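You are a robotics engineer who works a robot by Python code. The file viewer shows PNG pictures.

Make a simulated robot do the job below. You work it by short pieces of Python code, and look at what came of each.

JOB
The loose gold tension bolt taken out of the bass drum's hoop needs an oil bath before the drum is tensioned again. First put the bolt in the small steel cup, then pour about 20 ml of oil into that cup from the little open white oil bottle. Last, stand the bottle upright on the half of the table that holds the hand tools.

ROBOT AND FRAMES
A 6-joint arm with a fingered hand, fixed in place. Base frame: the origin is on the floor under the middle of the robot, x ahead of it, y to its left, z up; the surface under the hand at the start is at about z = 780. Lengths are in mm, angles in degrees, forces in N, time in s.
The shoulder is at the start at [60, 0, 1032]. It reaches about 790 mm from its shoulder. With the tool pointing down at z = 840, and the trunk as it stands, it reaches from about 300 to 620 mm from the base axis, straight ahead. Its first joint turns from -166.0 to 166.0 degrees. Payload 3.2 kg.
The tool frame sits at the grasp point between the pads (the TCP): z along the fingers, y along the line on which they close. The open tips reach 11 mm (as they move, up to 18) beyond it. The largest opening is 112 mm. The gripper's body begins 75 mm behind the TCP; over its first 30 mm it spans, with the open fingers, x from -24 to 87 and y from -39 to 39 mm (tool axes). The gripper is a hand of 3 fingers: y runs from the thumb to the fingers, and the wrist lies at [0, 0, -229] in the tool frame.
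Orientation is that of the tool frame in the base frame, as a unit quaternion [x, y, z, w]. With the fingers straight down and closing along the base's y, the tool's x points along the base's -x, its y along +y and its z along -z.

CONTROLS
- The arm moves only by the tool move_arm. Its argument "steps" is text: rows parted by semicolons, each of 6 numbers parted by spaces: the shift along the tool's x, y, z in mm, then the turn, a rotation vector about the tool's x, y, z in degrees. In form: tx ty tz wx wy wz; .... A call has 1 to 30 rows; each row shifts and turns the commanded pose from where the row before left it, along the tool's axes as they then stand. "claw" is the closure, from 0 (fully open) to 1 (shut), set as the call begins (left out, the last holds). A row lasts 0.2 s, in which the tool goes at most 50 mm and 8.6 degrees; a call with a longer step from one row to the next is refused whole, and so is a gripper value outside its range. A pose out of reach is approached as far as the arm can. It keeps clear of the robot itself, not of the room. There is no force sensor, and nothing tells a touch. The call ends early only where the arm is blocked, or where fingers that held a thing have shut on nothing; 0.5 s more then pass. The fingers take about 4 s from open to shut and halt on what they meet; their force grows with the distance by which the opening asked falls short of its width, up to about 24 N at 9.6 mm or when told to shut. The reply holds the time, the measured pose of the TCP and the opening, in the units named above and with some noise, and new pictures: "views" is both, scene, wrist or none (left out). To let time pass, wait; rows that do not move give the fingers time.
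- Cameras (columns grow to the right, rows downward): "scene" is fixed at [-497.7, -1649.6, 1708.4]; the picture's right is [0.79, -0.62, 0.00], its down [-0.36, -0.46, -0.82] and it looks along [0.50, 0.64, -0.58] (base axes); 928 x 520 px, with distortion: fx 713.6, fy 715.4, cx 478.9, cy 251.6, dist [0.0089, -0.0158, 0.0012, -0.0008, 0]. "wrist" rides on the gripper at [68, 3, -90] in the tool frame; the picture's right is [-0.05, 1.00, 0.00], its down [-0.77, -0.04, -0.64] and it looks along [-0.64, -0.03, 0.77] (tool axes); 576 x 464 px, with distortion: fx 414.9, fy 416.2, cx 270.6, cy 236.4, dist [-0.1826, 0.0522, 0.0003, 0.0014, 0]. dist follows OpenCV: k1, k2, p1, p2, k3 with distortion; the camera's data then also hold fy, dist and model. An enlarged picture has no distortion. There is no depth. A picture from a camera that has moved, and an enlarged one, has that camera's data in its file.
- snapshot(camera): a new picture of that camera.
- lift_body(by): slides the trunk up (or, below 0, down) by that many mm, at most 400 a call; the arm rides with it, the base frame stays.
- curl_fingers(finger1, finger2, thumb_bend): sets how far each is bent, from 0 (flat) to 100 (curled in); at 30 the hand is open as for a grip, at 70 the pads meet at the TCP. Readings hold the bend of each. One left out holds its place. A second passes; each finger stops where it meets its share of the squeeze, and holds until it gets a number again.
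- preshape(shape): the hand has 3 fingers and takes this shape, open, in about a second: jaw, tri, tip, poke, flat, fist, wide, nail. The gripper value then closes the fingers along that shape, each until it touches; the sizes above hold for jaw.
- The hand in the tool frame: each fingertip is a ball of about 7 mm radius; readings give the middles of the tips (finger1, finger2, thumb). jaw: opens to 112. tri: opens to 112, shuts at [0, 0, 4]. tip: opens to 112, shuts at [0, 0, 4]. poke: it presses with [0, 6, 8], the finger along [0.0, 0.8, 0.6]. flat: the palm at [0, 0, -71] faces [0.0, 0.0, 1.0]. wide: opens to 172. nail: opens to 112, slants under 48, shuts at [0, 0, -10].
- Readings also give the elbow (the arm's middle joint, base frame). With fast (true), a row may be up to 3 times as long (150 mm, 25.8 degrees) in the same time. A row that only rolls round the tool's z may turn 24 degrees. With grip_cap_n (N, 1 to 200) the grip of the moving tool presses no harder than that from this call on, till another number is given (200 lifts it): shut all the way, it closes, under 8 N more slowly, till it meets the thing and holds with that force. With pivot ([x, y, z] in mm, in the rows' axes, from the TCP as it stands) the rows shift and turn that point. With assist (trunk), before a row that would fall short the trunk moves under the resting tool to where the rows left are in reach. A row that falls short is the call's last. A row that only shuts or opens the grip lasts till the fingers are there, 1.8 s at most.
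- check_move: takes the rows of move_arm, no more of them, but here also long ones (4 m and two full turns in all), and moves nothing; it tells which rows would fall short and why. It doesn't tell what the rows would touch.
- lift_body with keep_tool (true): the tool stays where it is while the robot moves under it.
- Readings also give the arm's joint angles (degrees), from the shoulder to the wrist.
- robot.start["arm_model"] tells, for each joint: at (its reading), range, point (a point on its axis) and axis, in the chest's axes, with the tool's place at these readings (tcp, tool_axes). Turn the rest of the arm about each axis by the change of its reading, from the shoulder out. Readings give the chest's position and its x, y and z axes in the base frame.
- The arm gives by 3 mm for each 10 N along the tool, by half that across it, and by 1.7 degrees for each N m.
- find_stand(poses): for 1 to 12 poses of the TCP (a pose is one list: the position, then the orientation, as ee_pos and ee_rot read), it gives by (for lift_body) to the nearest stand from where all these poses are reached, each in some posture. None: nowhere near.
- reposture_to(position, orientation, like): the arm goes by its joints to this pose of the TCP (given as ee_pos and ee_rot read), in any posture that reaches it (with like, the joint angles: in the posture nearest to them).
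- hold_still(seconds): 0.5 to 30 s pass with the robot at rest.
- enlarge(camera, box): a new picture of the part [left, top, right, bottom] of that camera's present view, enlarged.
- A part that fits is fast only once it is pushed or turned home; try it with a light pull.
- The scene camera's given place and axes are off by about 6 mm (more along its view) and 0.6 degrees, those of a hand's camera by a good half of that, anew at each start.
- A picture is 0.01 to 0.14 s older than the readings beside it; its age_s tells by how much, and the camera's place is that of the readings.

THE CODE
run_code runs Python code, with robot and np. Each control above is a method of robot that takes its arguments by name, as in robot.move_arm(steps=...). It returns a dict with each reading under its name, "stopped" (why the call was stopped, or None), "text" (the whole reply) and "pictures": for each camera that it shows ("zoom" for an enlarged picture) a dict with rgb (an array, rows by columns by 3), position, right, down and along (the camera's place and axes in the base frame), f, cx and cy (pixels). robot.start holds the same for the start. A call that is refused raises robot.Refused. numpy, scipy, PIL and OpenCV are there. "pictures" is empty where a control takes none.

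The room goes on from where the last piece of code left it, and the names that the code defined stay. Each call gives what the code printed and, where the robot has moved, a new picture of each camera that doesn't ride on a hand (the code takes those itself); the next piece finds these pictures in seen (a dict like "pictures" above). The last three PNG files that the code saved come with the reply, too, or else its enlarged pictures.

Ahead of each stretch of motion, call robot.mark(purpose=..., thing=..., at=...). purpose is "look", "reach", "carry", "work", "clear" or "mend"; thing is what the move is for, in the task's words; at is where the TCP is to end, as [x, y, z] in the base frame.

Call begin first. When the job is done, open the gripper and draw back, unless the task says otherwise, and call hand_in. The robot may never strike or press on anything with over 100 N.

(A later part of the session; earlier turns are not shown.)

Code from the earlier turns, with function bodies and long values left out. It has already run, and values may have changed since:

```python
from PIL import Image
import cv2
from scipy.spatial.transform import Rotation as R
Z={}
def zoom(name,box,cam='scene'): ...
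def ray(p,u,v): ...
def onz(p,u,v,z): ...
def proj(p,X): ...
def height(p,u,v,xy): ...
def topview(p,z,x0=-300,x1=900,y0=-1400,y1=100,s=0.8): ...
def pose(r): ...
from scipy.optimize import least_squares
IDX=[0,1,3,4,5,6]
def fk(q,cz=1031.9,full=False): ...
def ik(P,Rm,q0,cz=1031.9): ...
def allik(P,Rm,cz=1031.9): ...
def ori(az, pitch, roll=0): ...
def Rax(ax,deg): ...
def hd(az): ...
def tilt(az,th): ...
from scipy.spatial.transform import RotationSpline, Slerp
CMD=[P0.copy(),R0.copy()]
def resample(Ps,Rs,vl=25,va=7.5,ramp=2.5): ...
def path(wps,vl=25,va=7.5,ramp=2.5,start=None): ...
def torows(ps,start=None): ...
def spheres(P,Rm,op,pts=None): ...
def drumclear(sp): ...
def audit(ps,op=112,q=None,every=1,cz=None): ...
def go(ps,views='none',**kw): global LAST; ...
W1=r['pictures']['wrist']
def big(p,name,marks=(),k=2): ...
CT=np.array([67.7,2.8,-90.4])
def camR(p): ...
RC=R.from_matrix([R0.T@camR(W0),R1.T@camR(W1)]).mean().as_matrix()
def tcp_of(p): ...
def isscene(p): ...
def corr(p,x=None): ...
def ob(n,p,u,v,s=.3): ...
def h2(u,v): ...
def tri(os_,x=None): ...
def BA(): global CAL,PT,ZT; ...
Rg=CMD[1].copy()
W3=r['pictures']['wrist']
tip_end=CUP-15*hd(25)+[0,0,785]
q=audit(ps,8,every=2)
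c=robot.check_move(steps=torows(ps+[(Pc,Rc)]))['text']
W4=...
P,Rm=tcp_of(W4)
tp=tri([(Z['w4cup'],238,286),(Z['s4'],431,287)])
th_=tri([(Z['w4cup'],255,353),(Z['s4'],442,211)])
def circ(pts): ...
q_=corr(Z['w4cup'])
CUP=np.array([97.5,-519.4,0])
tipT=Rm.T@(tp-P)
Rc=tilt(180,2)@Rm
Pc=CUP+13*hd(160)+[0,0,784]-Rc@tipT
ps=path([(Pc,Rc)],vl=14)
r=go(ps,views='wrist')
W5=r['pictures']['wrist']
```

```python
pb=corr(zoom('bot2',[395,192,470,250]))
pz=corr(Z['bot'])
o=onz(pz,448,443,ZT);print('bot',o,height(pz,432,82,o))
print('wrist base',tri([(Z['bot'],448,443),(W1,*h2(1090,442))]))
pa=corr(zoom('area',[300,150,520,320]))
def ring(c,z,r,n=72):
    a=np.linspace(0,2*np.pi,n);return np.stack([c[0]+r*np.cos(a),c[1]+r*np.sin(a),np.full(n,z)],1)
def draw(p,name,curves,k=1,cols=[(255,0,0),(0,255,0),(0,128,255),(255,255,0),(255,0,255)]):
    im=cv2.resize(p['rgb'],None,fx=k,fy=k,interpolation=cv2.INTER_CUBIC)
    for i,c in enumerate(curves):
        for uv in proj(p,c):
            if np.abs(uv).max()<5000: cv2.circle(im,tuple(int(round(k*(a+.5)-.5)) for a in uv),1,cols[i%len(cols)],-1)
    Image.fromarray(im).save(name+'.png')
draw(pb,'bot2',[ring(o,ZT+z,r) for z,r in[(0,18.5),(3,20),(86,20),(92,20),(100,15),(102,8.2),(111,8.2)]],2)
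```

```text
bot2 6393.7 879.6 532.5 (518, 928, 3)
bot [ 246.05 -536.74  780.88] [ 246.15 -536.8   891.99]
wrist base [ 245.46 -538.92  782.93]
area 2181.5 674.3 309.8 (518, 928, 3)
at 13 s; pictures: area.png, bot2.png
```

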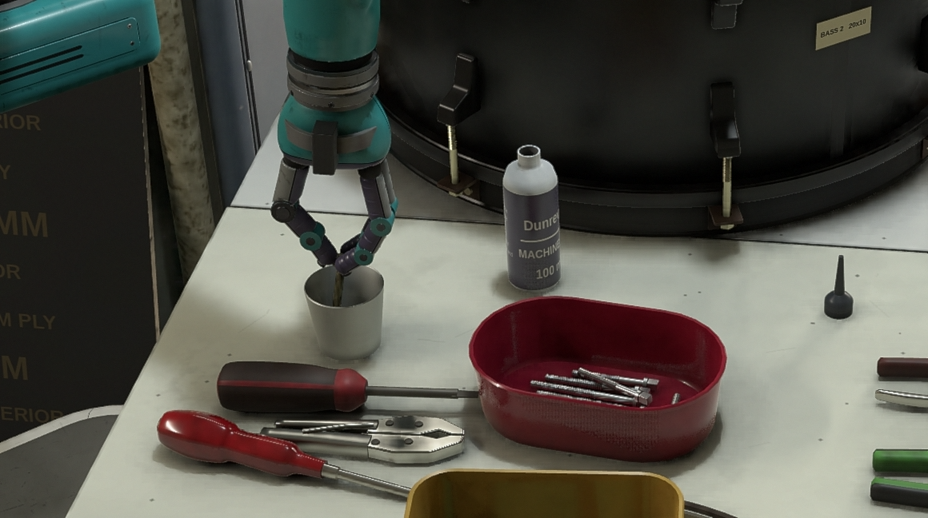

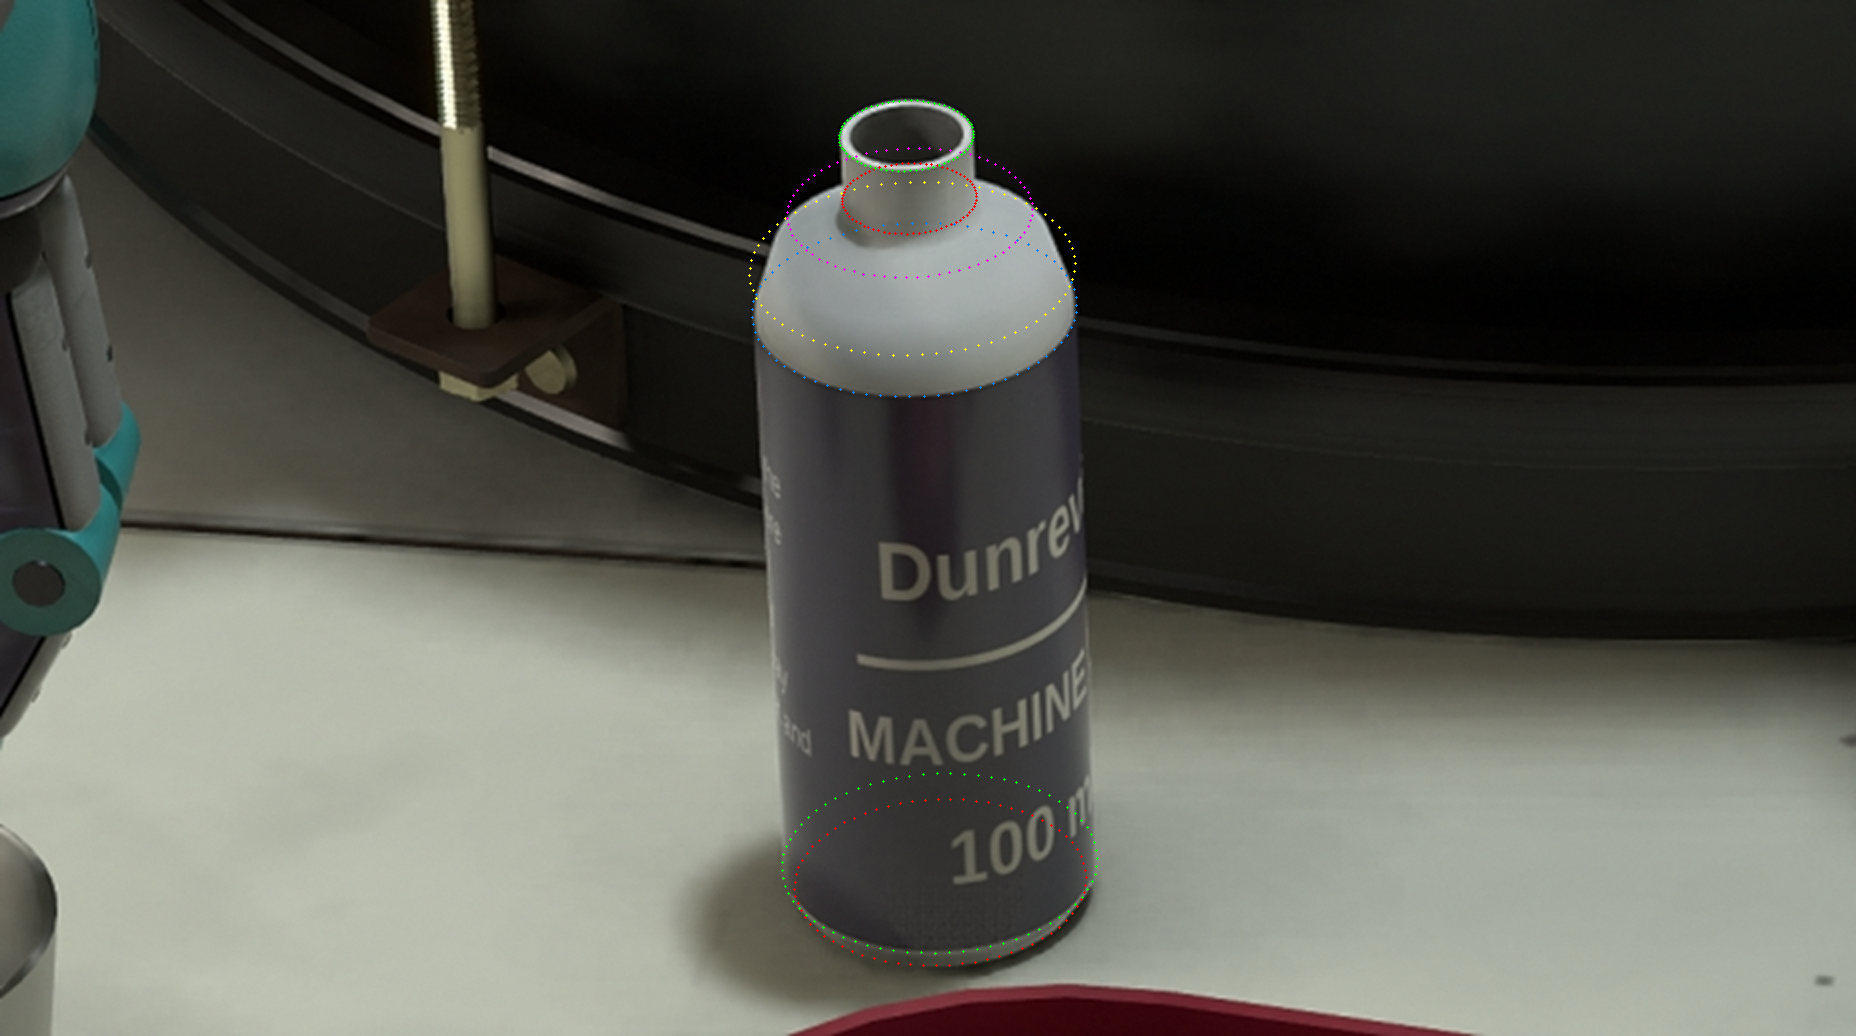

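```python
BOT=np.array([246.,-537.,ZT])
# bottle inner volume vs tilt
prof_z=[1.5,3,88,97,100,111];prof_r=[17.5,18.6,18.6,14.6,7,7]
g=np.arange(-19,19.01,.5);zz=np.arange(1.75,111,.5);GX,GY,GZ=np.meshgrid(g,g,zz,indexing='ij');m=np.hypot(GX,GY)<=np.interp(GZ,prof_z,prof_r)
VX,VZ=GX[m],GZ[m]
def vhold(th,head=0):
    t=np.radians(th);return ((VZ*np.cos(t)-VX*np.sin(t))<=111*np.cos(t)-7*np.sin(t)+head).sum()*.125e-3
print([(t,round(vhold(t),1)) for t in (0,30,40,50,55,60,65,70,72,74,76,78,80,82,84,86,88,90,95,100)])
print('bowl rim',tri([(Z['s4'],737,455),(W4,*h2(935,480))]),[onz(pa,*a,838) for a in[(471,345),(500,308),(560,296),(680,314),(726,360)]])
print('sd handle',tri([(Z['area'],222,383),(W4,*h2(347,360))]),tri([(Z['area'],366,391),(W1,*h2(733,785))]))
print('claw',tri([(Z['s1'],721,395),(W1,*h2(1025,182))]))
for L,phi,az0,al in [(45,10,-50,0),(40,10,-50,0),(45,10,-55,5),(50,10,-55,5),(45,18,-55,5),(45,5,-55,5)]:
    Ru=ori(az0,phi);mouthT=np.array([0,0,1.])+Ru.T@[0,0,L]
    for th in (65,80,90):
        Rp=tilt(al,th)@Ru;t=np.radians(th)
        zm=max(818+111*np.cos(t)+20*np.sin(t),836+23*np.cos(t)+20*np.sin(t))
        M=CUP-5*hd(al)+[0,0,zm];P=M-Rp@mouthT
        cam=dict(W1);cam['position']=P+Rp@CT;cam['right'],cam['down'],cam['along']=(Rp@RC).T;cam=corr(cam)
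        d=CUP+[0,0,797]-cam['position'];far=CUP+[0,0,797]+22*np.r_[d[:2],0]/np.linalg.norm(d[:2])
        q,e=ik(P,Rp,[85,40,0,115,0,-40,20])
        print(L,phi,az0,al,th,'zm %.0f'%zm,proj(cam,[CUP+[0,0,797],far]).ravel().round(),'off-vert %.0f'%np.degrees(np.arctan2(np.linalg.norm(d[:2]),-d[2])),q[IDX].round())
```

```text
[(0, np.float64(104.6)), (30, np.float64(104.0)), (40, np.float64(103.4)), (50, np.float64(101.3)), (55, np.float64(99.5)), (60, np.float64(97.1)), (65, np.float64(93.7)), (70, np.float64(88.6)), (72, np.float64(85.7)), (74, np.float64(82.1)), (76, np.float64(77.6)), (78, np.float64(71.5)), (80, np.float64(64.6)), (82, np.float64(57.2)), (84, np.float64(49.5)), (86, np.float64(41.8)), (88, np.float64(34.3)), (90, np.float64(27.9)), (95, np.float64(11.3)), (100, np.float64(3.9))]
bowl rim [ 120.65 -643.33  833.5 ] [array([ 121.79, -642.85,  838.  ]), array([ 161.23, -619.68,  838.  ]), array([ 201.93, -633.56,  838.  ]), array([ 253.97, -701.59,  838.  ]), array([ 245.6 , -761.49,  838.  ])]
sd handle [  -6.71 -523.56  794.91] [  65.14 -595.55  797.38]
claw [ 249.4  -428.24  810.02]
45 10 -50 0 65 zm 883 [101.  97. 151.  80.] off-vert 22 [ 96.  39. 117. -15. -32.  44.]
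45 10 -50 0 80 zm 860 [106.  39. 166.  41.] off-vert 28 [ 90.  41. 118.  16. -32.   9.]
45 10 -50 0 90 zm 856 [102.   5. 161.  20.] off-vert 32 [ 85.  41. 117.  36. -36. -12.]
40 10 -50 0 65 zm 883 [105. 108. 155.  95.] off-vert 22 [ 95.  39. 118. -14. -32.  44.]
40 10 -50 0 80 zm 860 [111.  54. 168.  59.] off-vert 29 [ 89.  41. 118.  18. -32.   8.]
40 10 -50 0 90 zm 856 [107.  22. 163.  39.] off-vert 33 [ 85.  41. 117.  37. -36. -12.]
45 10 -55 5 65 zm 883 [ 71. 116. 120.  96.] off-vert 26 [ 96.  43. 121.  -5. -50.  42.]
45 10 -55 5 80 zm 860 [ 77.  54. 135.  51.] off-vert 33 [ 92.  45. 121.  13. -53.  20.]
45 10 -55 5 90 zm 856 [ 73.  19. 131.  27.] off-vert 37 [ 88.  45. 122.  25. -56.   7.]
50 10 -55 5 65 zm 883 [ 66. 104. 115.  81.] off-vert 26 [ 97.  43. 121.  -6. -51.  43.]
50 10 -55 5 80 zm 860 [ 72.  38. 131.  32.] off-vert 33 [ 92.  45. 121.  12. -53.  20.]
50 10 -55 5 90 zm 856 [ 67.   0. 127.   7.] off-vert 36 [ 89.  45. 122.  24. -56.   7.]
45 18 -55 5 65 zm 883 [ 63. 106. 117.  93.] off-vert 24 [ 91.  41. 121.  11. -44.  30.]
45 18 -55 5 80 zm 860 [ 66.  50. 127.  54.] off-vert 33 [ 86.  45. 120.  31. -52.  10.]
45 18 -55 5 90 zm 856 [ 58.  16. 119.  30.] off-vert 38 [ 83.  46. 120.  42. -58.  -2.]
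45 5 -55 5 65 zm 883 [ 75. 123. 121. 100.] off-vert 28 [100.  45. 120. -14. -55.  49.]
45 5 -55 5 80 zm 860 [ 84.  58. 139.  51.] off-vert 34 [ 95.  46. 121.   2. -54.  26.]
45 5 -55 5 90 zm 856 [ 81.  22. 138.  27.] off-vert 37 [ 92.  45. 122.  13. -55.  12.]
at 13 s; pictures: none, as the robot has not moved
```

```python
Pn=CMD[0]+[0,0,-2.5]
robot.mark(purpose='carry',thing='gold tension bolt',at=Pn.tolist())
go([(Pn,CMD[1])])
robot.mark(purpose='clear',thing='gold tension bolt',at=Pn.tolist())
r=go([(Pn,CMD[1])],views='wrist',claw=0.6);W6=r['pictures']['wrist'];print(tcp_of(W6)[0])
zoom('w6cup',[140,60,420,300],'wrist');zoom('s6',[310,195,430,275])
Ru=ori(-33,14);G=BOT+[0,0,71]-Ru[:,2]*1.0;preB=G-55*Ru[:,2]
psB=path([(CMD[0]+[2,10,35],ori(-33,82,-80)),([135,-488,905],ori(-33,45,-40)),(preB,Ru)])
q=audit(psB,72);audit([(G,Ru)],72,q)
```

```text
t 13.6 stop None pos [  96.  -517.8  856.2] err [1.66 0.45 3.8 ] [-0.15 -0.08  0.28] open 3.4 q [84.3, 58.4, 0.0, 55.2, -162.2, -79.8, 160.8] cz 1032.0
t 14.9 stop None pos [  93.6 -517.7  854.7] err [-0.74  0.55  2.3 ] [ 0.01 -0.14  0.23] open 43.6 q [84.3, 58.5, 0.0, 55.3, -162.3, -79.6, 160.8] cz 1031.9
[  94.08 -517.82  854.1 ]
w6cup 759.9 269.7 341.3 (461, 576, 3)
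s6 4636.6 1170.8 366.6 (518, 928, 3)
0 [  94.36 -517.21  856.46] [  84.7    57.81   56.36 -161.44  -78.54  159.56] dq 1 e 0.0 drum 72 wrist [ 108.15 -518.39 1084.74]
1 [  94.71 -514.15  868.81] [  85.99   54.24   60.8  -159.26  -75.27  156.39] dq 4 e 0.0 drum 75 wrist [  95.79 -509.63 1097.46]
2 [  95.95 -509.33  885.37] [  88.27   49.23   67.39 -154.68  -70.12  150.68] dq 7 e 0.0 drum 79 wrist [  75.06 -494.68 1112.64]
3 [  98.25 -504.93  891.45] [  90.72   45.7    73.98 -148.79  -64.01  144.68] dq 7 e 0.0 drum 82 wrist [  54.06 -479.1  1114.35]
4 [ 102.07 -500.89  895.57] [  92.7    43.11   79.58 -142.34  -59.21  140.13] dq 6 e 0.0 drum 83 wrist [  38.16 -464.57 1112.14]
5 [ 106.8  -497.28  898.71] [  94.29   41.14   84.52 -135.43  -55.43  136.33] dq 7 e 0.0 drum 82 wrist [  26.24 -450.89 1107.67]
6 [ 112.13 -494.14  901.11] [  95.58   39.64   88.99 -128.02  -52.51  132.89] dq 7 e 0.0 drum 80 wrist [  17.31 -438.   1101.51]
7 [ 117.88 -491.54  902.89] [  96.61   38.58   93.02 -120.1   -50.48  129.63] dq 8 e 0.0 drum 78 wrist [  10.68 -425.99 1093.98]
8 [ 123.94 -489.55  904.13] [  97.46   37.96   96.6  -111.74  -49.43  126.6 ] dq 8 e 0.0 drum 77 wrist [   5.74 -415.09 1085.21]
9 [ 130.23 -488.31  904.84] [  98.16   37.84   99.63 -103.16  -49.53  124.04] dq 9 e 0.0 drum 76 wrist [   1.91 -405.68 1075.16]
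10 [ 136.72 -488.02  904.94] [ 98.78  38.34 101.96 -94.74 -50.96 122.33] dq 8 e 0.0 drum 77 wrist [  -1.46 -398.34 1063.58]
11 [ 144.   -488.58  903.53] [ 99.27  39.63 103.55 -86.7  -53.67 121.6 ] dq 8 e 0.0 drum 79 wrist [  -4.18 -393.3  1049.37]
12 [ 152.27 -489.92  900.28] [ 99.57  41.71 104.44 -79.19 -57.4  121.81] dq 8 e 0.0 drum 70 wrist [  -5.81 -390.3  1032.15]
13 [ 161.39 -492.1   895.29] [ 99.63  44.51 104.69 -72.16 -61.84 122.88] dq 7 e 0.0 drum 59 wrist [  -5.95 -388.88 1012.11]
14 [ 171.19 -495.11  888.81] [ 99.38  47.89 104.4  -65.44 -66.73 124.63] dq 7 e 0.0 drum 48 wrist [  -4.17 -388.42  989.66]
15 [ 181.52 -498.92  881.08] [ 98.78  51.69 103.68 -58.78 -71.83 126.89] dq 7 e 0.0 drum 37 wrist [   0.01 -388.22  965.38]
16 [ 191.69 -503.26  872.85] [ 97.84  55.54 102.71 -52.26 -76.71 129.39] dq 7 e 0.0 drum 28 wrist [   6.58 -387.7   941.29]
17 [ 198.23 -506.33  867.31] [ 97.05  58.02 102.02 -47.97 -79.75 131.12] dq 4 e 0.0 drum 23 wrist [  12.16 -386.97  925.91]
18 [ 200.43 -507.41  865.43] [ 96.74  58.85 101.78 -46.49 -80.75 131.72] dq 1 e 0.0 drum 21 wrist [  14.27 -386.64  920.79]
0 [ 245.19 -536.47  852.12] [ 90.13  63.57  92.81 -43.36 -75.91 133.23] dq 9 e 0.0 drum -4 wrist [  59.03 -415.71  907.49]
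at 15 s; pictures: scene, w6cup.png, s6.png
```

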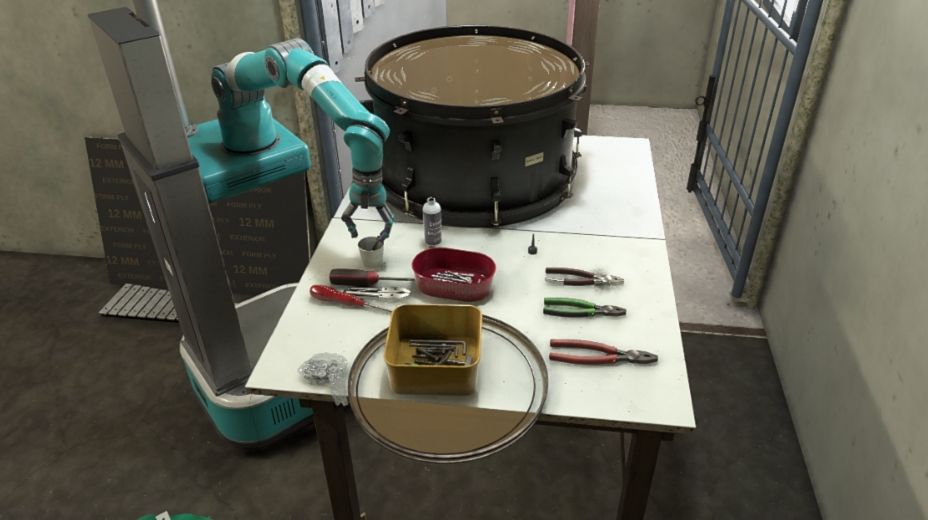

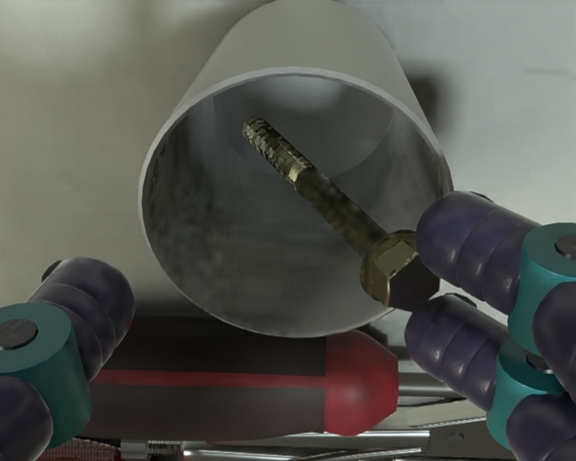

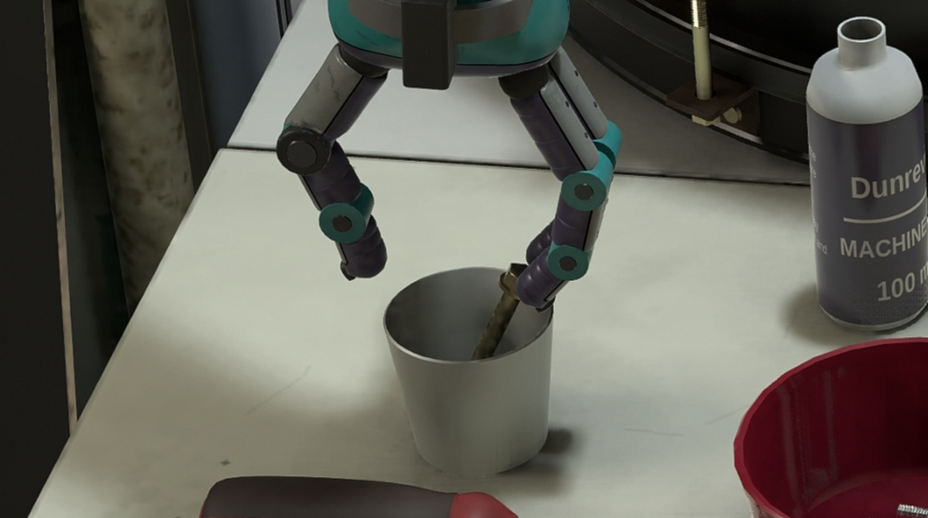

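```python
CMD[0]=tcp_of(W6)[0]+[0,0,-1];CMD[1]=tcp_of(W6)[1]
psB=[tuple(CMD)]*4+path([(CMD[0]+[4,6,35],ori(-33,84,-80)),([138,-490,908],ori(-33,45,-40)),(preB,Ru)])
c=robot.check_move(steps=torows(psB+[(G,Ru)]))['text'];print(c)
if c.startswith('every'):
    robot.mark(purpose='reach',thing='white oil bottle',at=G.tolist())
    r=go(psB,views='wrist',claw=0.34);W7=r['pictures']['wrist'];print(tcp_of(W7)[0],CMD[0])
    draw(corr(W7),'w7',[ring(BOT,ZT+z,r) for z,r in[(3,20),(86,20),(111,8.2)]],2);zoom('s7',[290,160,500,300])
```

```text
every row is in reach
fingertips at the last pose, as now bent (base frame): [[235.0, -563.0, 861.0], [231.0, -560.0, 841.0], [264.0, -513.0, 851.0]]
t 20.6 stop None pos [ 201.  -508.   864.9] err [ 0.57 -0.59 -0.53] [ 0.34 -0.23  0.23] open 72.8 q [96.7, 58.7, 0.0, 102.0, -46.7, -80.5, 131.9] cz 1031.9
[ 201.65 -507.95  864.74] [ 200.43 -507.41  865.43]
s7 2649.1 774.9 339.1 (518, 928, 3)
at 21 s; pictures: scene, w7.png, s7.png
```

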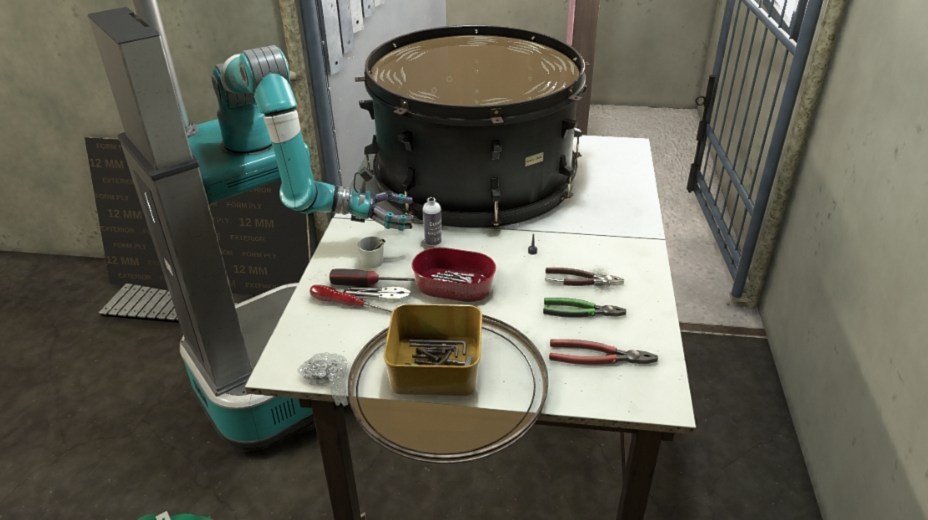

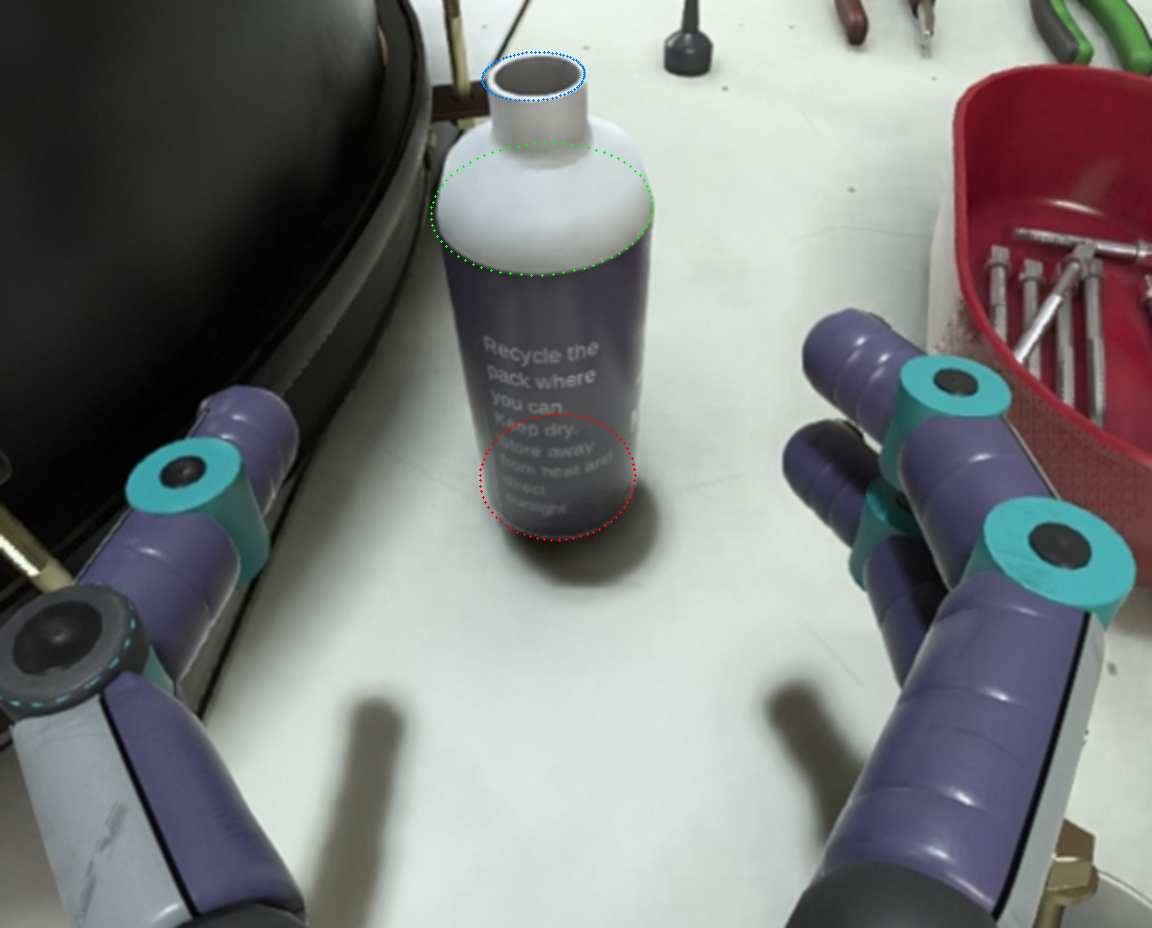

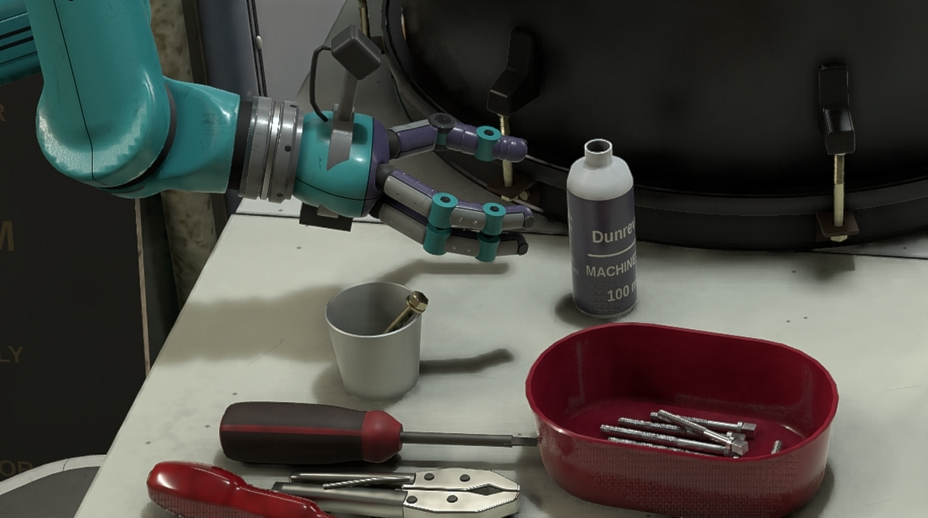

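```python
G2=G+[-1.2,-0.1,0.3]
robot.mark(purpose='reach',thing='white oil bottle',at=G2.tolist())
r=go(path([(G2,Ru)],vl=14))
r=go([(G2,Ru)],views='wrist',claw=1.0,grip_cap_n=14);W8=r['pictures']['wrist'];print(r['text']);print(tcp_of(W8)[0],G)
draw(corr(W8),'w8',[ring(BOT,ZT+z,r) for z,r in[(3,20),(86,20),(111,8.2)]],2);zoom('s8',[370,175,490,255]);zoom('w8m',[180,40,360,184],'wrist')
```

```text
t 22.3 stop None pos [ 244.  -535.1  851.6] err [ 0.01  1.47 -0.82] [-0.03 -0.19  0.12] open 72.8 q [90.5, 63.4, 0.0, 93.1, -43.8, -76.0, 133.4] cz 1031.9
t 24.8 stop None pos [ 244.3 -535.5  851.6] err [ 0.31  1.07 -0.82] [-0.12 -0.16  0.06] open 33.7 q [90.4, 63.4, 0.0, 93.0, -43.8, -75.9, 133.4] cz 1031.9
t: 24.8
ee_pos: [244.3, -535.5, 851.6]
ee_rot: [0.756, -0.225, 0.589, 0.175]
opening: 33.7
shape: jaw
bend: [60.0, 59.0, 57.0]
fingertips: [[9.9, 20.4, 4.0], [-9.5, 21.7, 4.2], [-0.1, -25.8, 2.9]]
joint angles: [90.4, 63.4, 0.0, 93.0, -43.8, -75.9, 133.4]
elbow: [57.5, -281.3, 1133.3]
joints allow a turn about the tool's z of: [40.0, -300.0]
trunk travel left (down, up): [-515.0, 75.0]
chest position: [0.5, -0.7, 1031.9]
chest axes: [[1.0, 0.0, 0.0001], [0.0, 1.0, 0.0001], [-0.0001, -0.0001, 1.0]]
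[ 242.89 -536.92  852.85] [ 245.19 -536.47  852.12]
s8 4631.8 781.3 496.1 (518, 928, 3)
w8m 1242.0 290.5 617.7 (461, 576, 3)
at 25 s; pictures: scene, w8.png, s8.png, w8m.png
```

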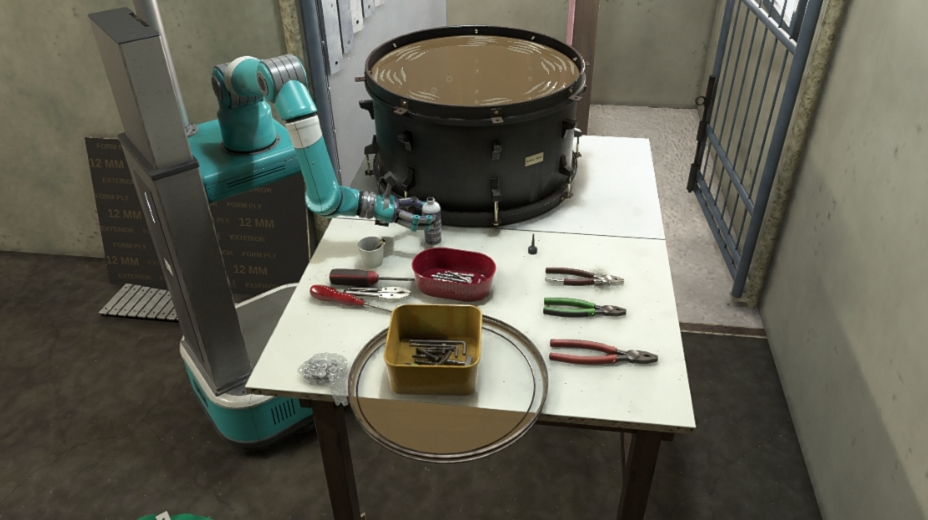

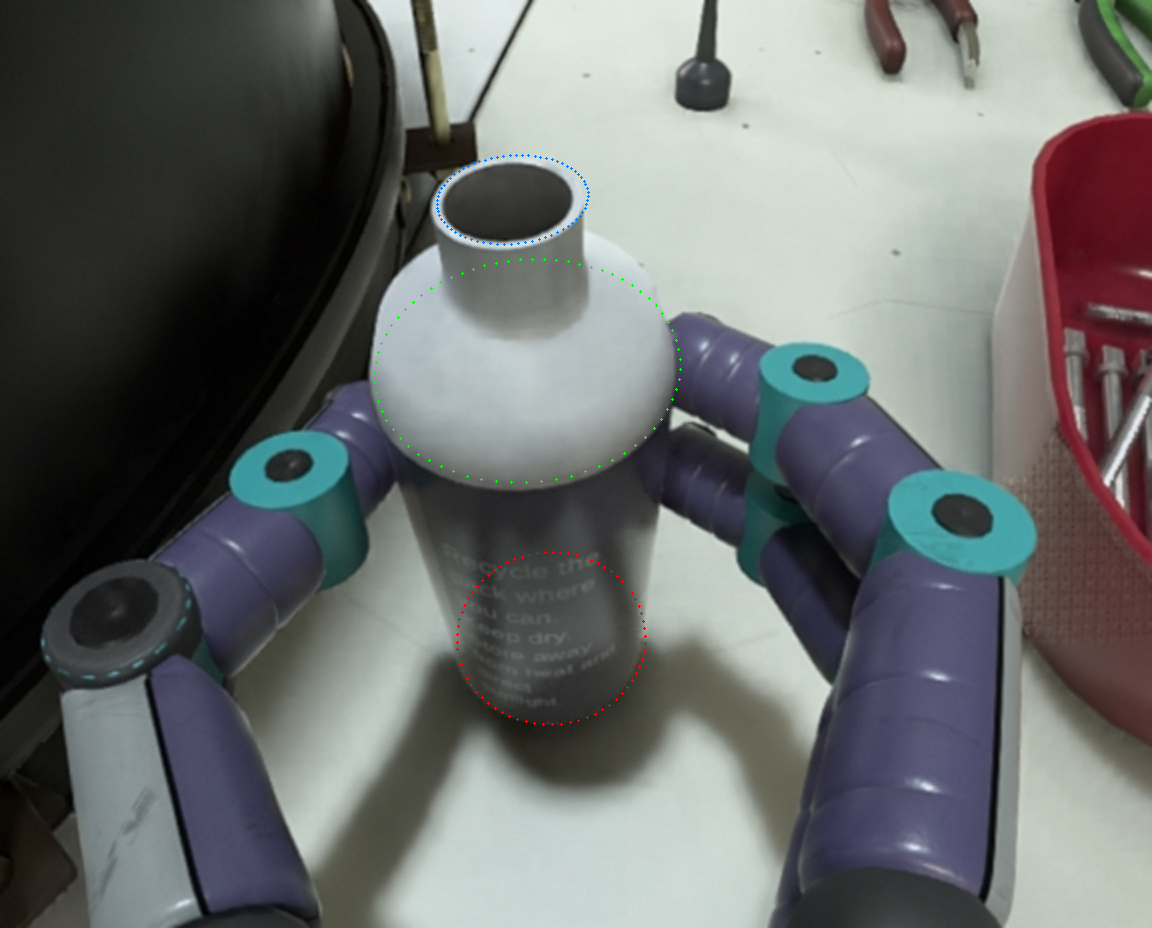

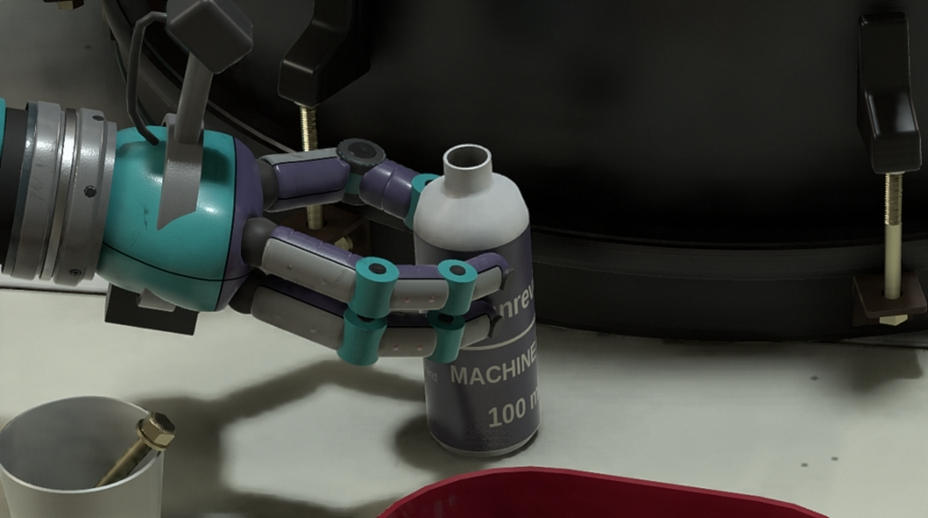

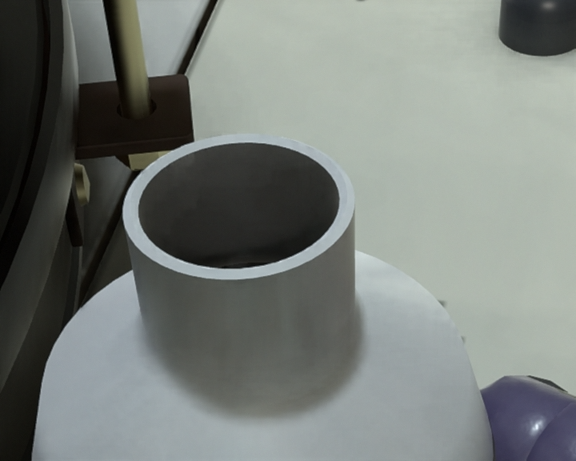

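```python
P,Rm=tcp_of(W8)
mo=tri([(Z['w8m'],239,205),(Z['s8'],467,157)]);print('mouth',mo)
mouthT=Rm.T@(mo-P);axT=Rm.T@np.array([0,0,1.]);print(mouthT,axT);RU=Rm.copy()
print('cup now',onz(corr(Z['s7']),374,308.5,829.8),'bolt head',tri([(Z['s7'],415,303),(W7,*h2(1065,880))]))
obst={'rim':ring(CUP,830,28),'bolt':np.array([[122,-529,845.],[128,-531,840],[116,-527,841]]),
 'sd':np.concatenate([np.linspace([-7,-523,812],[65,-595,812],20)+d for d in([0,0,0],[8,8,-4],[-8,-8,-4])]),
 'bowl':np.array([[121,-643,835],[135,-625,835],[161,-617,835],[185,-622,835],[202,-632,835.]])}
def clear(P,Rm,op=36):
    M=P+Rm@mouthT;a=Rm@axT;out={}
    sp=[(P+Rm@np.array(c,float),r) for c,r in[([0,-26,3],9),([0,-36,-14],12),([0,-47,-42],14),([10,26,3],9),([-10,26,3],9),([-10,45,-42],13),([-10,35,-14],12),([0,0,-95],39),([-32,0,-92],16),([-32,0,-120],16),([74,3,-96],24),([0,0,-140],38)]]
    for n,X in obst.items():
        h=(X-M)@a+111;rr=np.linalg.norm(X-M-np.outer(h-111,a),axis=1)
        zs=np.linspace(0,111,112);rs=np.interp(zs,[0,88,97.5,101,111],[20,20,15.5,8.2,8.2])
        d=np.hypot(h[:,None]-zs,np.maximum(0,rr[:,None]-rs)).min()
        out[n]=(int(d),int(min(np.linalg.norm(X-c,axis=1).min()-r for c,r in sp)))
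    return out
AL=-3;LIP=np.array([93,-511.5,0])
def Rbot(th,spin=-17): return tilt(AL,th)@Rax([0,0,1],spin)@RU
def atM(M,Rp): return np.array(M,float)-Rp@mouthT,Rp
def pour(th):
    t=np.radians(th);zm=max(820+111*np.cos(t)+20*np.sin(t),838+23*np.cos(t)+20*np.sin(t))
    return atM(LIP-7*np.cos(t)*hd(AL)+[0,0,zm],Rbot(th))
CMD[0],CMD[1]=P+[0.8,0.3,-0.4],Rm.copy()
psC=path([atM(mo+[-4,1,35],RU),atM([195,-524,975],Rbot(7,-8)),atM([118,-514,970],Rbot(25,-15)),pour(45),pour(60)],vl=20,va=5)
q=audit(psC,36,every=2)
for p_ in psC[::2]:print(p_[0]+p_[1]@mouthT,'tilt %.0f'%np.degrees(np.arccos(min(1,(p_[1]@axT)[2]))),clear(*p_))
for th in(70,75,80,85,90,100):print(th,clear(*pour(th)))
print(robot.check_move(steps=torows(psC+[pour(70),pour(80),pour(90),pour(100)]))['text'],len(psC))
```

```text
mouth [ 244.67 -535.67  892.59]
[38.73 -2.07 -8.93] [ 0.97 -0.   -0.24]
cup now [  97.29 -518.88  829.8 ] bolt head [ 114.05 -536.18  835.8 ]
0 [ 243.62 -536.61  856.38] [ 90.33  62.78  93.2  -43.89 -75.6  133.68] dq 1 e 0.0 drum 14 wrist [  57.62 -415.88  912.34]
2 [ 239.24 -535.97  886.51] [ 90.94  57.79  95.67 -45.99 -74.67 136.05] dq 3 e 0.0 drum 17 wrist [  53.14 -415.35  942.39]
4 [ 219.06 -531.3   918.99] [ 92.54  49.89 101.96 -47.21 -70.8  135.12] dq 4 e 0.0 drum 31 wrist [  42.2  -400.83  982.26]
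6 [ 188.21 -524.73  935.79] [ 94.67  42.86 108.53 -47.61 -64.68 130.57] dq 3 e 0.0 drum 54 wrist [  28.98 -379.67 1012.66]
8 [ 152.89 -519.76  935.65] [ 97.36  38.87 112.38 -49.06 -58.53 124.53] dq 3 e 0.0 drum 82 wrist [  12.95 -364.4  1028.29]
10 [ 117.23 -515.66  935.23] [100.33  35.79 114.12 -52.86 -52.51 119.61] dq 3 e 0.0 drum 112 wrist [  -4.68 -354.96 1043.02]
12 [  87.99 -512.85  929.81] [101.74  33.62 115.2  -55.26 -45.02 112.08] dq 5 e 0.0 drum 131 wrist [ -12.48 -348.83 1053.53]
14 [  67.9  -511.16  904.04] [101.67  35.27 116.23 -50.16 -39.46  98.24] dq 7 e 0.0 drum 134 wrist [ -11.42 -345.65 1040.49]
16 [  57.8  -510.44  884.37] [ 99.4   36.2  117.09 -40.4  -32.65  80.59] dq 9 e 0.0 drum 126 wrist [   2.85 -345.07 1032.48]
18 [  54.47 -510.26  876.46] [ 95.76  35.91 117.55 -25.41 -25.71  59.09] dq 11 e 0.0 drum 113 wrist [  25.02 -346.24 1033.09]
20 [  54.08 -510.24  874.71] [ 94.05  35.79 117.63 -16.31 -23.52  47.9 ] dq 3 e 0.0 drum 108 wrist [  35.43 -346.81 1033.6 ]
[ 245.39 -535.36  896.12] tilt 0 {'rim': (100, 29), 'bolt': (97, 31), 'sd': (159, 112), 'bowl': (85, 59)}
[ 241.   -534.72  926.25] tilt 0 {'rim': (96, 48), 'bolt': (93, 48), 'sd': (156, 123), 'bowl': (83, 70)}
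[ 222.49 -530.2   958.62] tilt 2 {'rim': (75, 74), 'bolt': (70, 72), 'sd': (141, 135), 'bowl': (78, 94)}
[ 194.97 -523.99  975.  ] tilt 7 {'rim': (51, 95), 'bolt': (43, 82), 'sd': (121, 143), 'bowl': (81, 108)}
[ 163.96 -519.42  973.87] tilt 13 {'rim': (37, 91), 'bolt': (23, 76), 'sd': (96, 134), 'bowl': (86, 116)}
[ 132.87 -515.63  971.83] tilt 20 {'rim': (32, 89), 'bolt': (20, 79), 'sd': (78, 125), 'bowl': (103, 129)}
[ 108.92 -513.1   963.65] tilt 29 {'rim': (26, 80), 'bolt': (47, 73), 'sd': (63, 117), 'bowl': (122, 141)}
[  93.48 -511.69  934.53] tilt 37 {'rim': (24, 51), 'bolt': (56, 57), 'sd': (35, 91), 'bowl': (127, 137)}
[  88.01 -511.24  910.27] tilt 46 {'rim': (26, 30), 'bolt': (51, 51), 'sd': (16, 74), 'bowl': (124, 132)}
[  88.57 -511.27  896.96] tilt 56 {'rim': (25, 21), 'bolt': (46, 52), 'sd': (12, 69), 'bowl': (121, 129)}
[  89.5  -511.32  892.82] tilt 60 {'rim': (24, 20), 'bolt': (45, 53), 'sd': (13, 67), 'bowl': (120, 127)}
70 {'rim': (17, 13), 'bolt': (38, 55), 'sd': (12, 58), 'bowl': (118, 122)}
75 {'rim': (11, 11), 'bolt': (32, 57), 'sd': (13, 53), 'bowl': (117, 120)}
80 {'rim': (7, 12), 'bolt': (29, 58), 'sd': (16, 51), 'bowl': (116, 118)}
85 {'rim': (7, 13), 'bolt': (28, 57), 'sd': (22, 51), 'bowl': (115, 117)}
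90 {'rim': (8, 15), 'bolt': (27, 56), 'sd': (28, 51), 'bowl': (115, 116)}
100 {'rim': (8, 17), 'bolt': (25, 52), 'sd': (40, 51), 'bowl': (114, 113)}
every row is in reach
fingertips at the last pose, as now bent (base frame): [[65.0, -528.0, 872.0], [47.0, -524.0, 880.0], [52.0, -493.0, 842.0]] 21
at 25 s; pictures: scene
```

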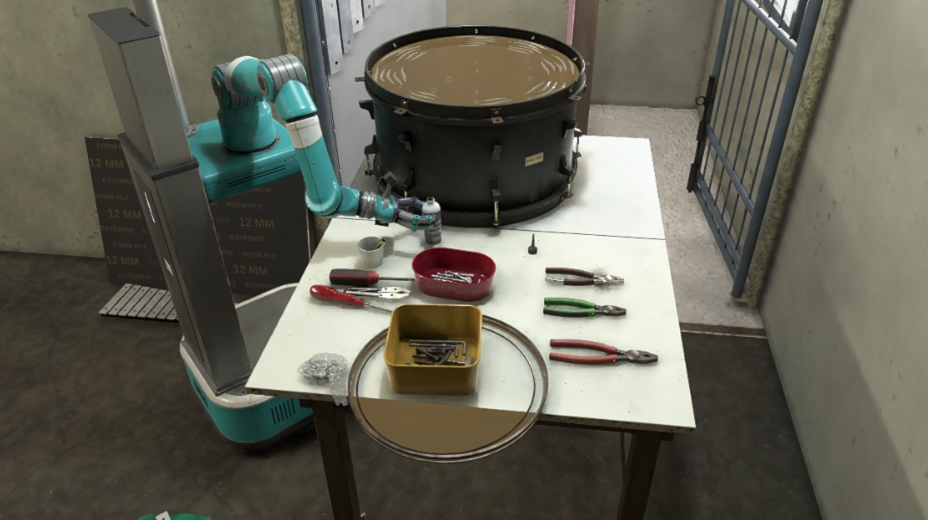

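```python
LIP=np.array([95,-511.5,0])
def Rbot(th,spin=-19): return tilt(AL,th)@Rax([0,0,1],spin)@RU
psC=path([atM(mo+[-4,1,35],RU),atM([195,-524,975],Rbot(7,-8)),atM([118,-514,972],Rbot(25,-16)),pour(45),pour(60)],vl=20,va=5)
robot.mark(purpose='carry',thing='white oil bottle',at=pour(60)[0].tolist())
r=go(psC,views='wrist');W9=r['pictures']['wrist'];print(tcp_of(W9)[0],CMD[0])
def botcurves(P,Rm,mT=None,aT=None):
    M=P+Rm@(mouthT if mT is None else mT);a=Rm@(axT if aT is None else aT);u=np.cross(a,[0,1,0]);u/=np.linalg.norm(u);v=np.cross(a,u);t=np.linspace(0,2*np.pi,48)
    return [M+(z-111)*a+r*(np.outer(np.cos(t),u)+np.outer(np.sin(t),v)) for z,r in[(3,19.8),(86,19.8),(111,8.2)]]
bc=botcurves(*tcp_of(W9))
draw(corr(W9),'w9',bc+[ring(CUP,829.8,27.8)],2);draw(corr(zoom('s9',[300,200,420,280])),'s9',bc)
```

```text
t 29.4 stop None pos [  58.3 -509.5  875. ] err [2.22 0.67 0.27] [ 0.2  -0.16 -0.19] open 33.9 q [93.0, 35.9, 0.0, 119.1, -8.9, -26.7, 43.4] cz 1031.9
[  55.78 -510.93  874.18] [  56.08 -510.17  874.73]
s9 4631.8 1235.0 334.3 (518, 928, 3)
at 29 s; pictures: scene, w9.png, s9.png
```

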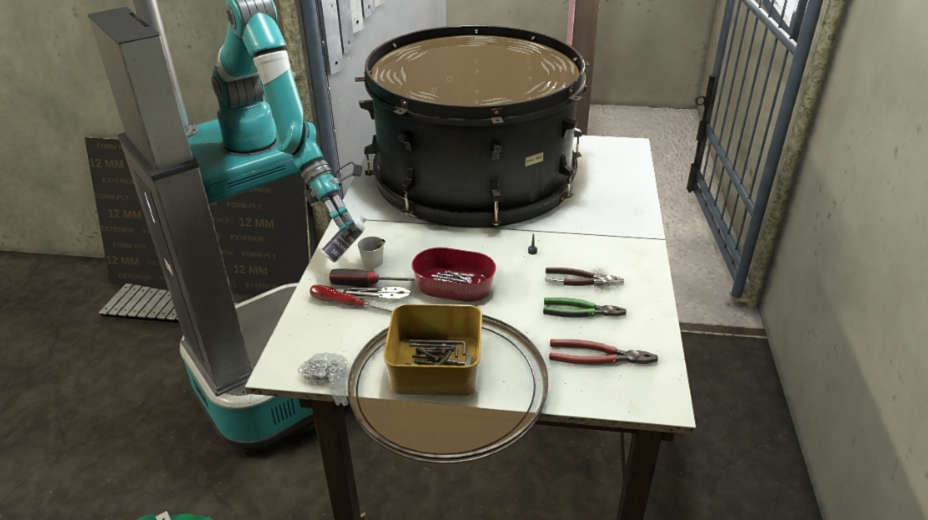

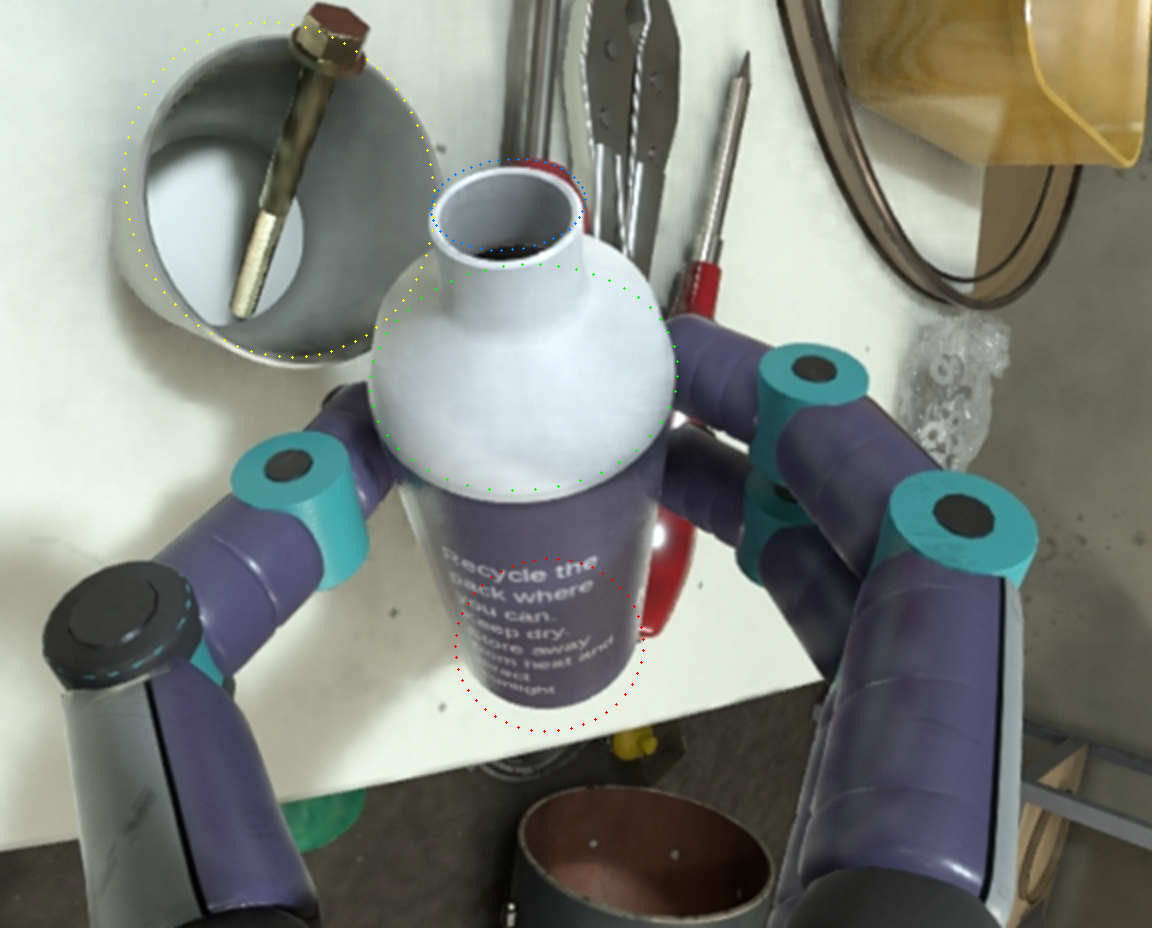

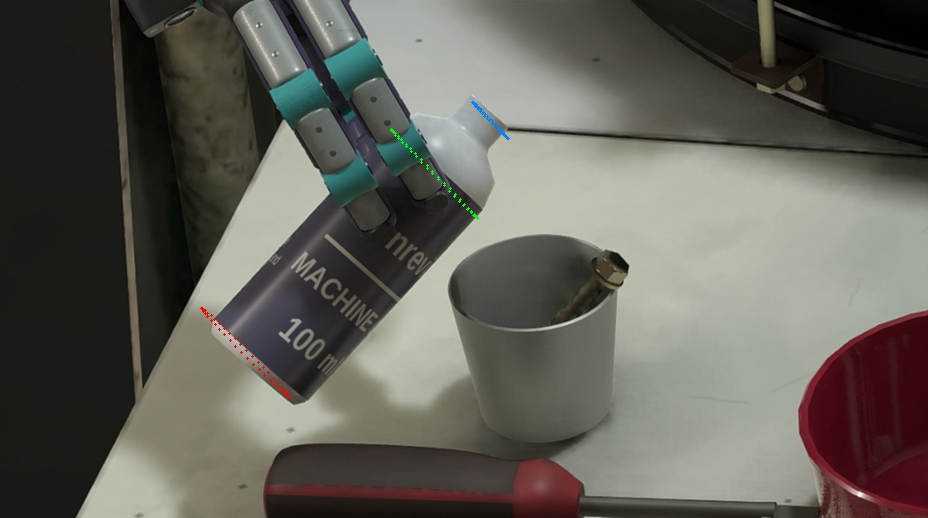

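```python
zoom('w9c',[35,0,265,190],'wrist');zoom('w9b',[170,60,370,370],'wrist');zoom('s9b',[310,208,400,268])
big(Z['w9c'],'w9c');big(Z['s9b'],'s9b');big(Z['w9b'],'w9b')
```

```text
w9c 865.5 573.0 557.5 (461, 576, 3)
w9b 594.5 289.2 263.9 (461, 576, 3)
s9b 6180.0 1536.1 376.8 (518, 928, 3)
at 29 s; pictures: w9c.png, s9b.png, w9b.png
```

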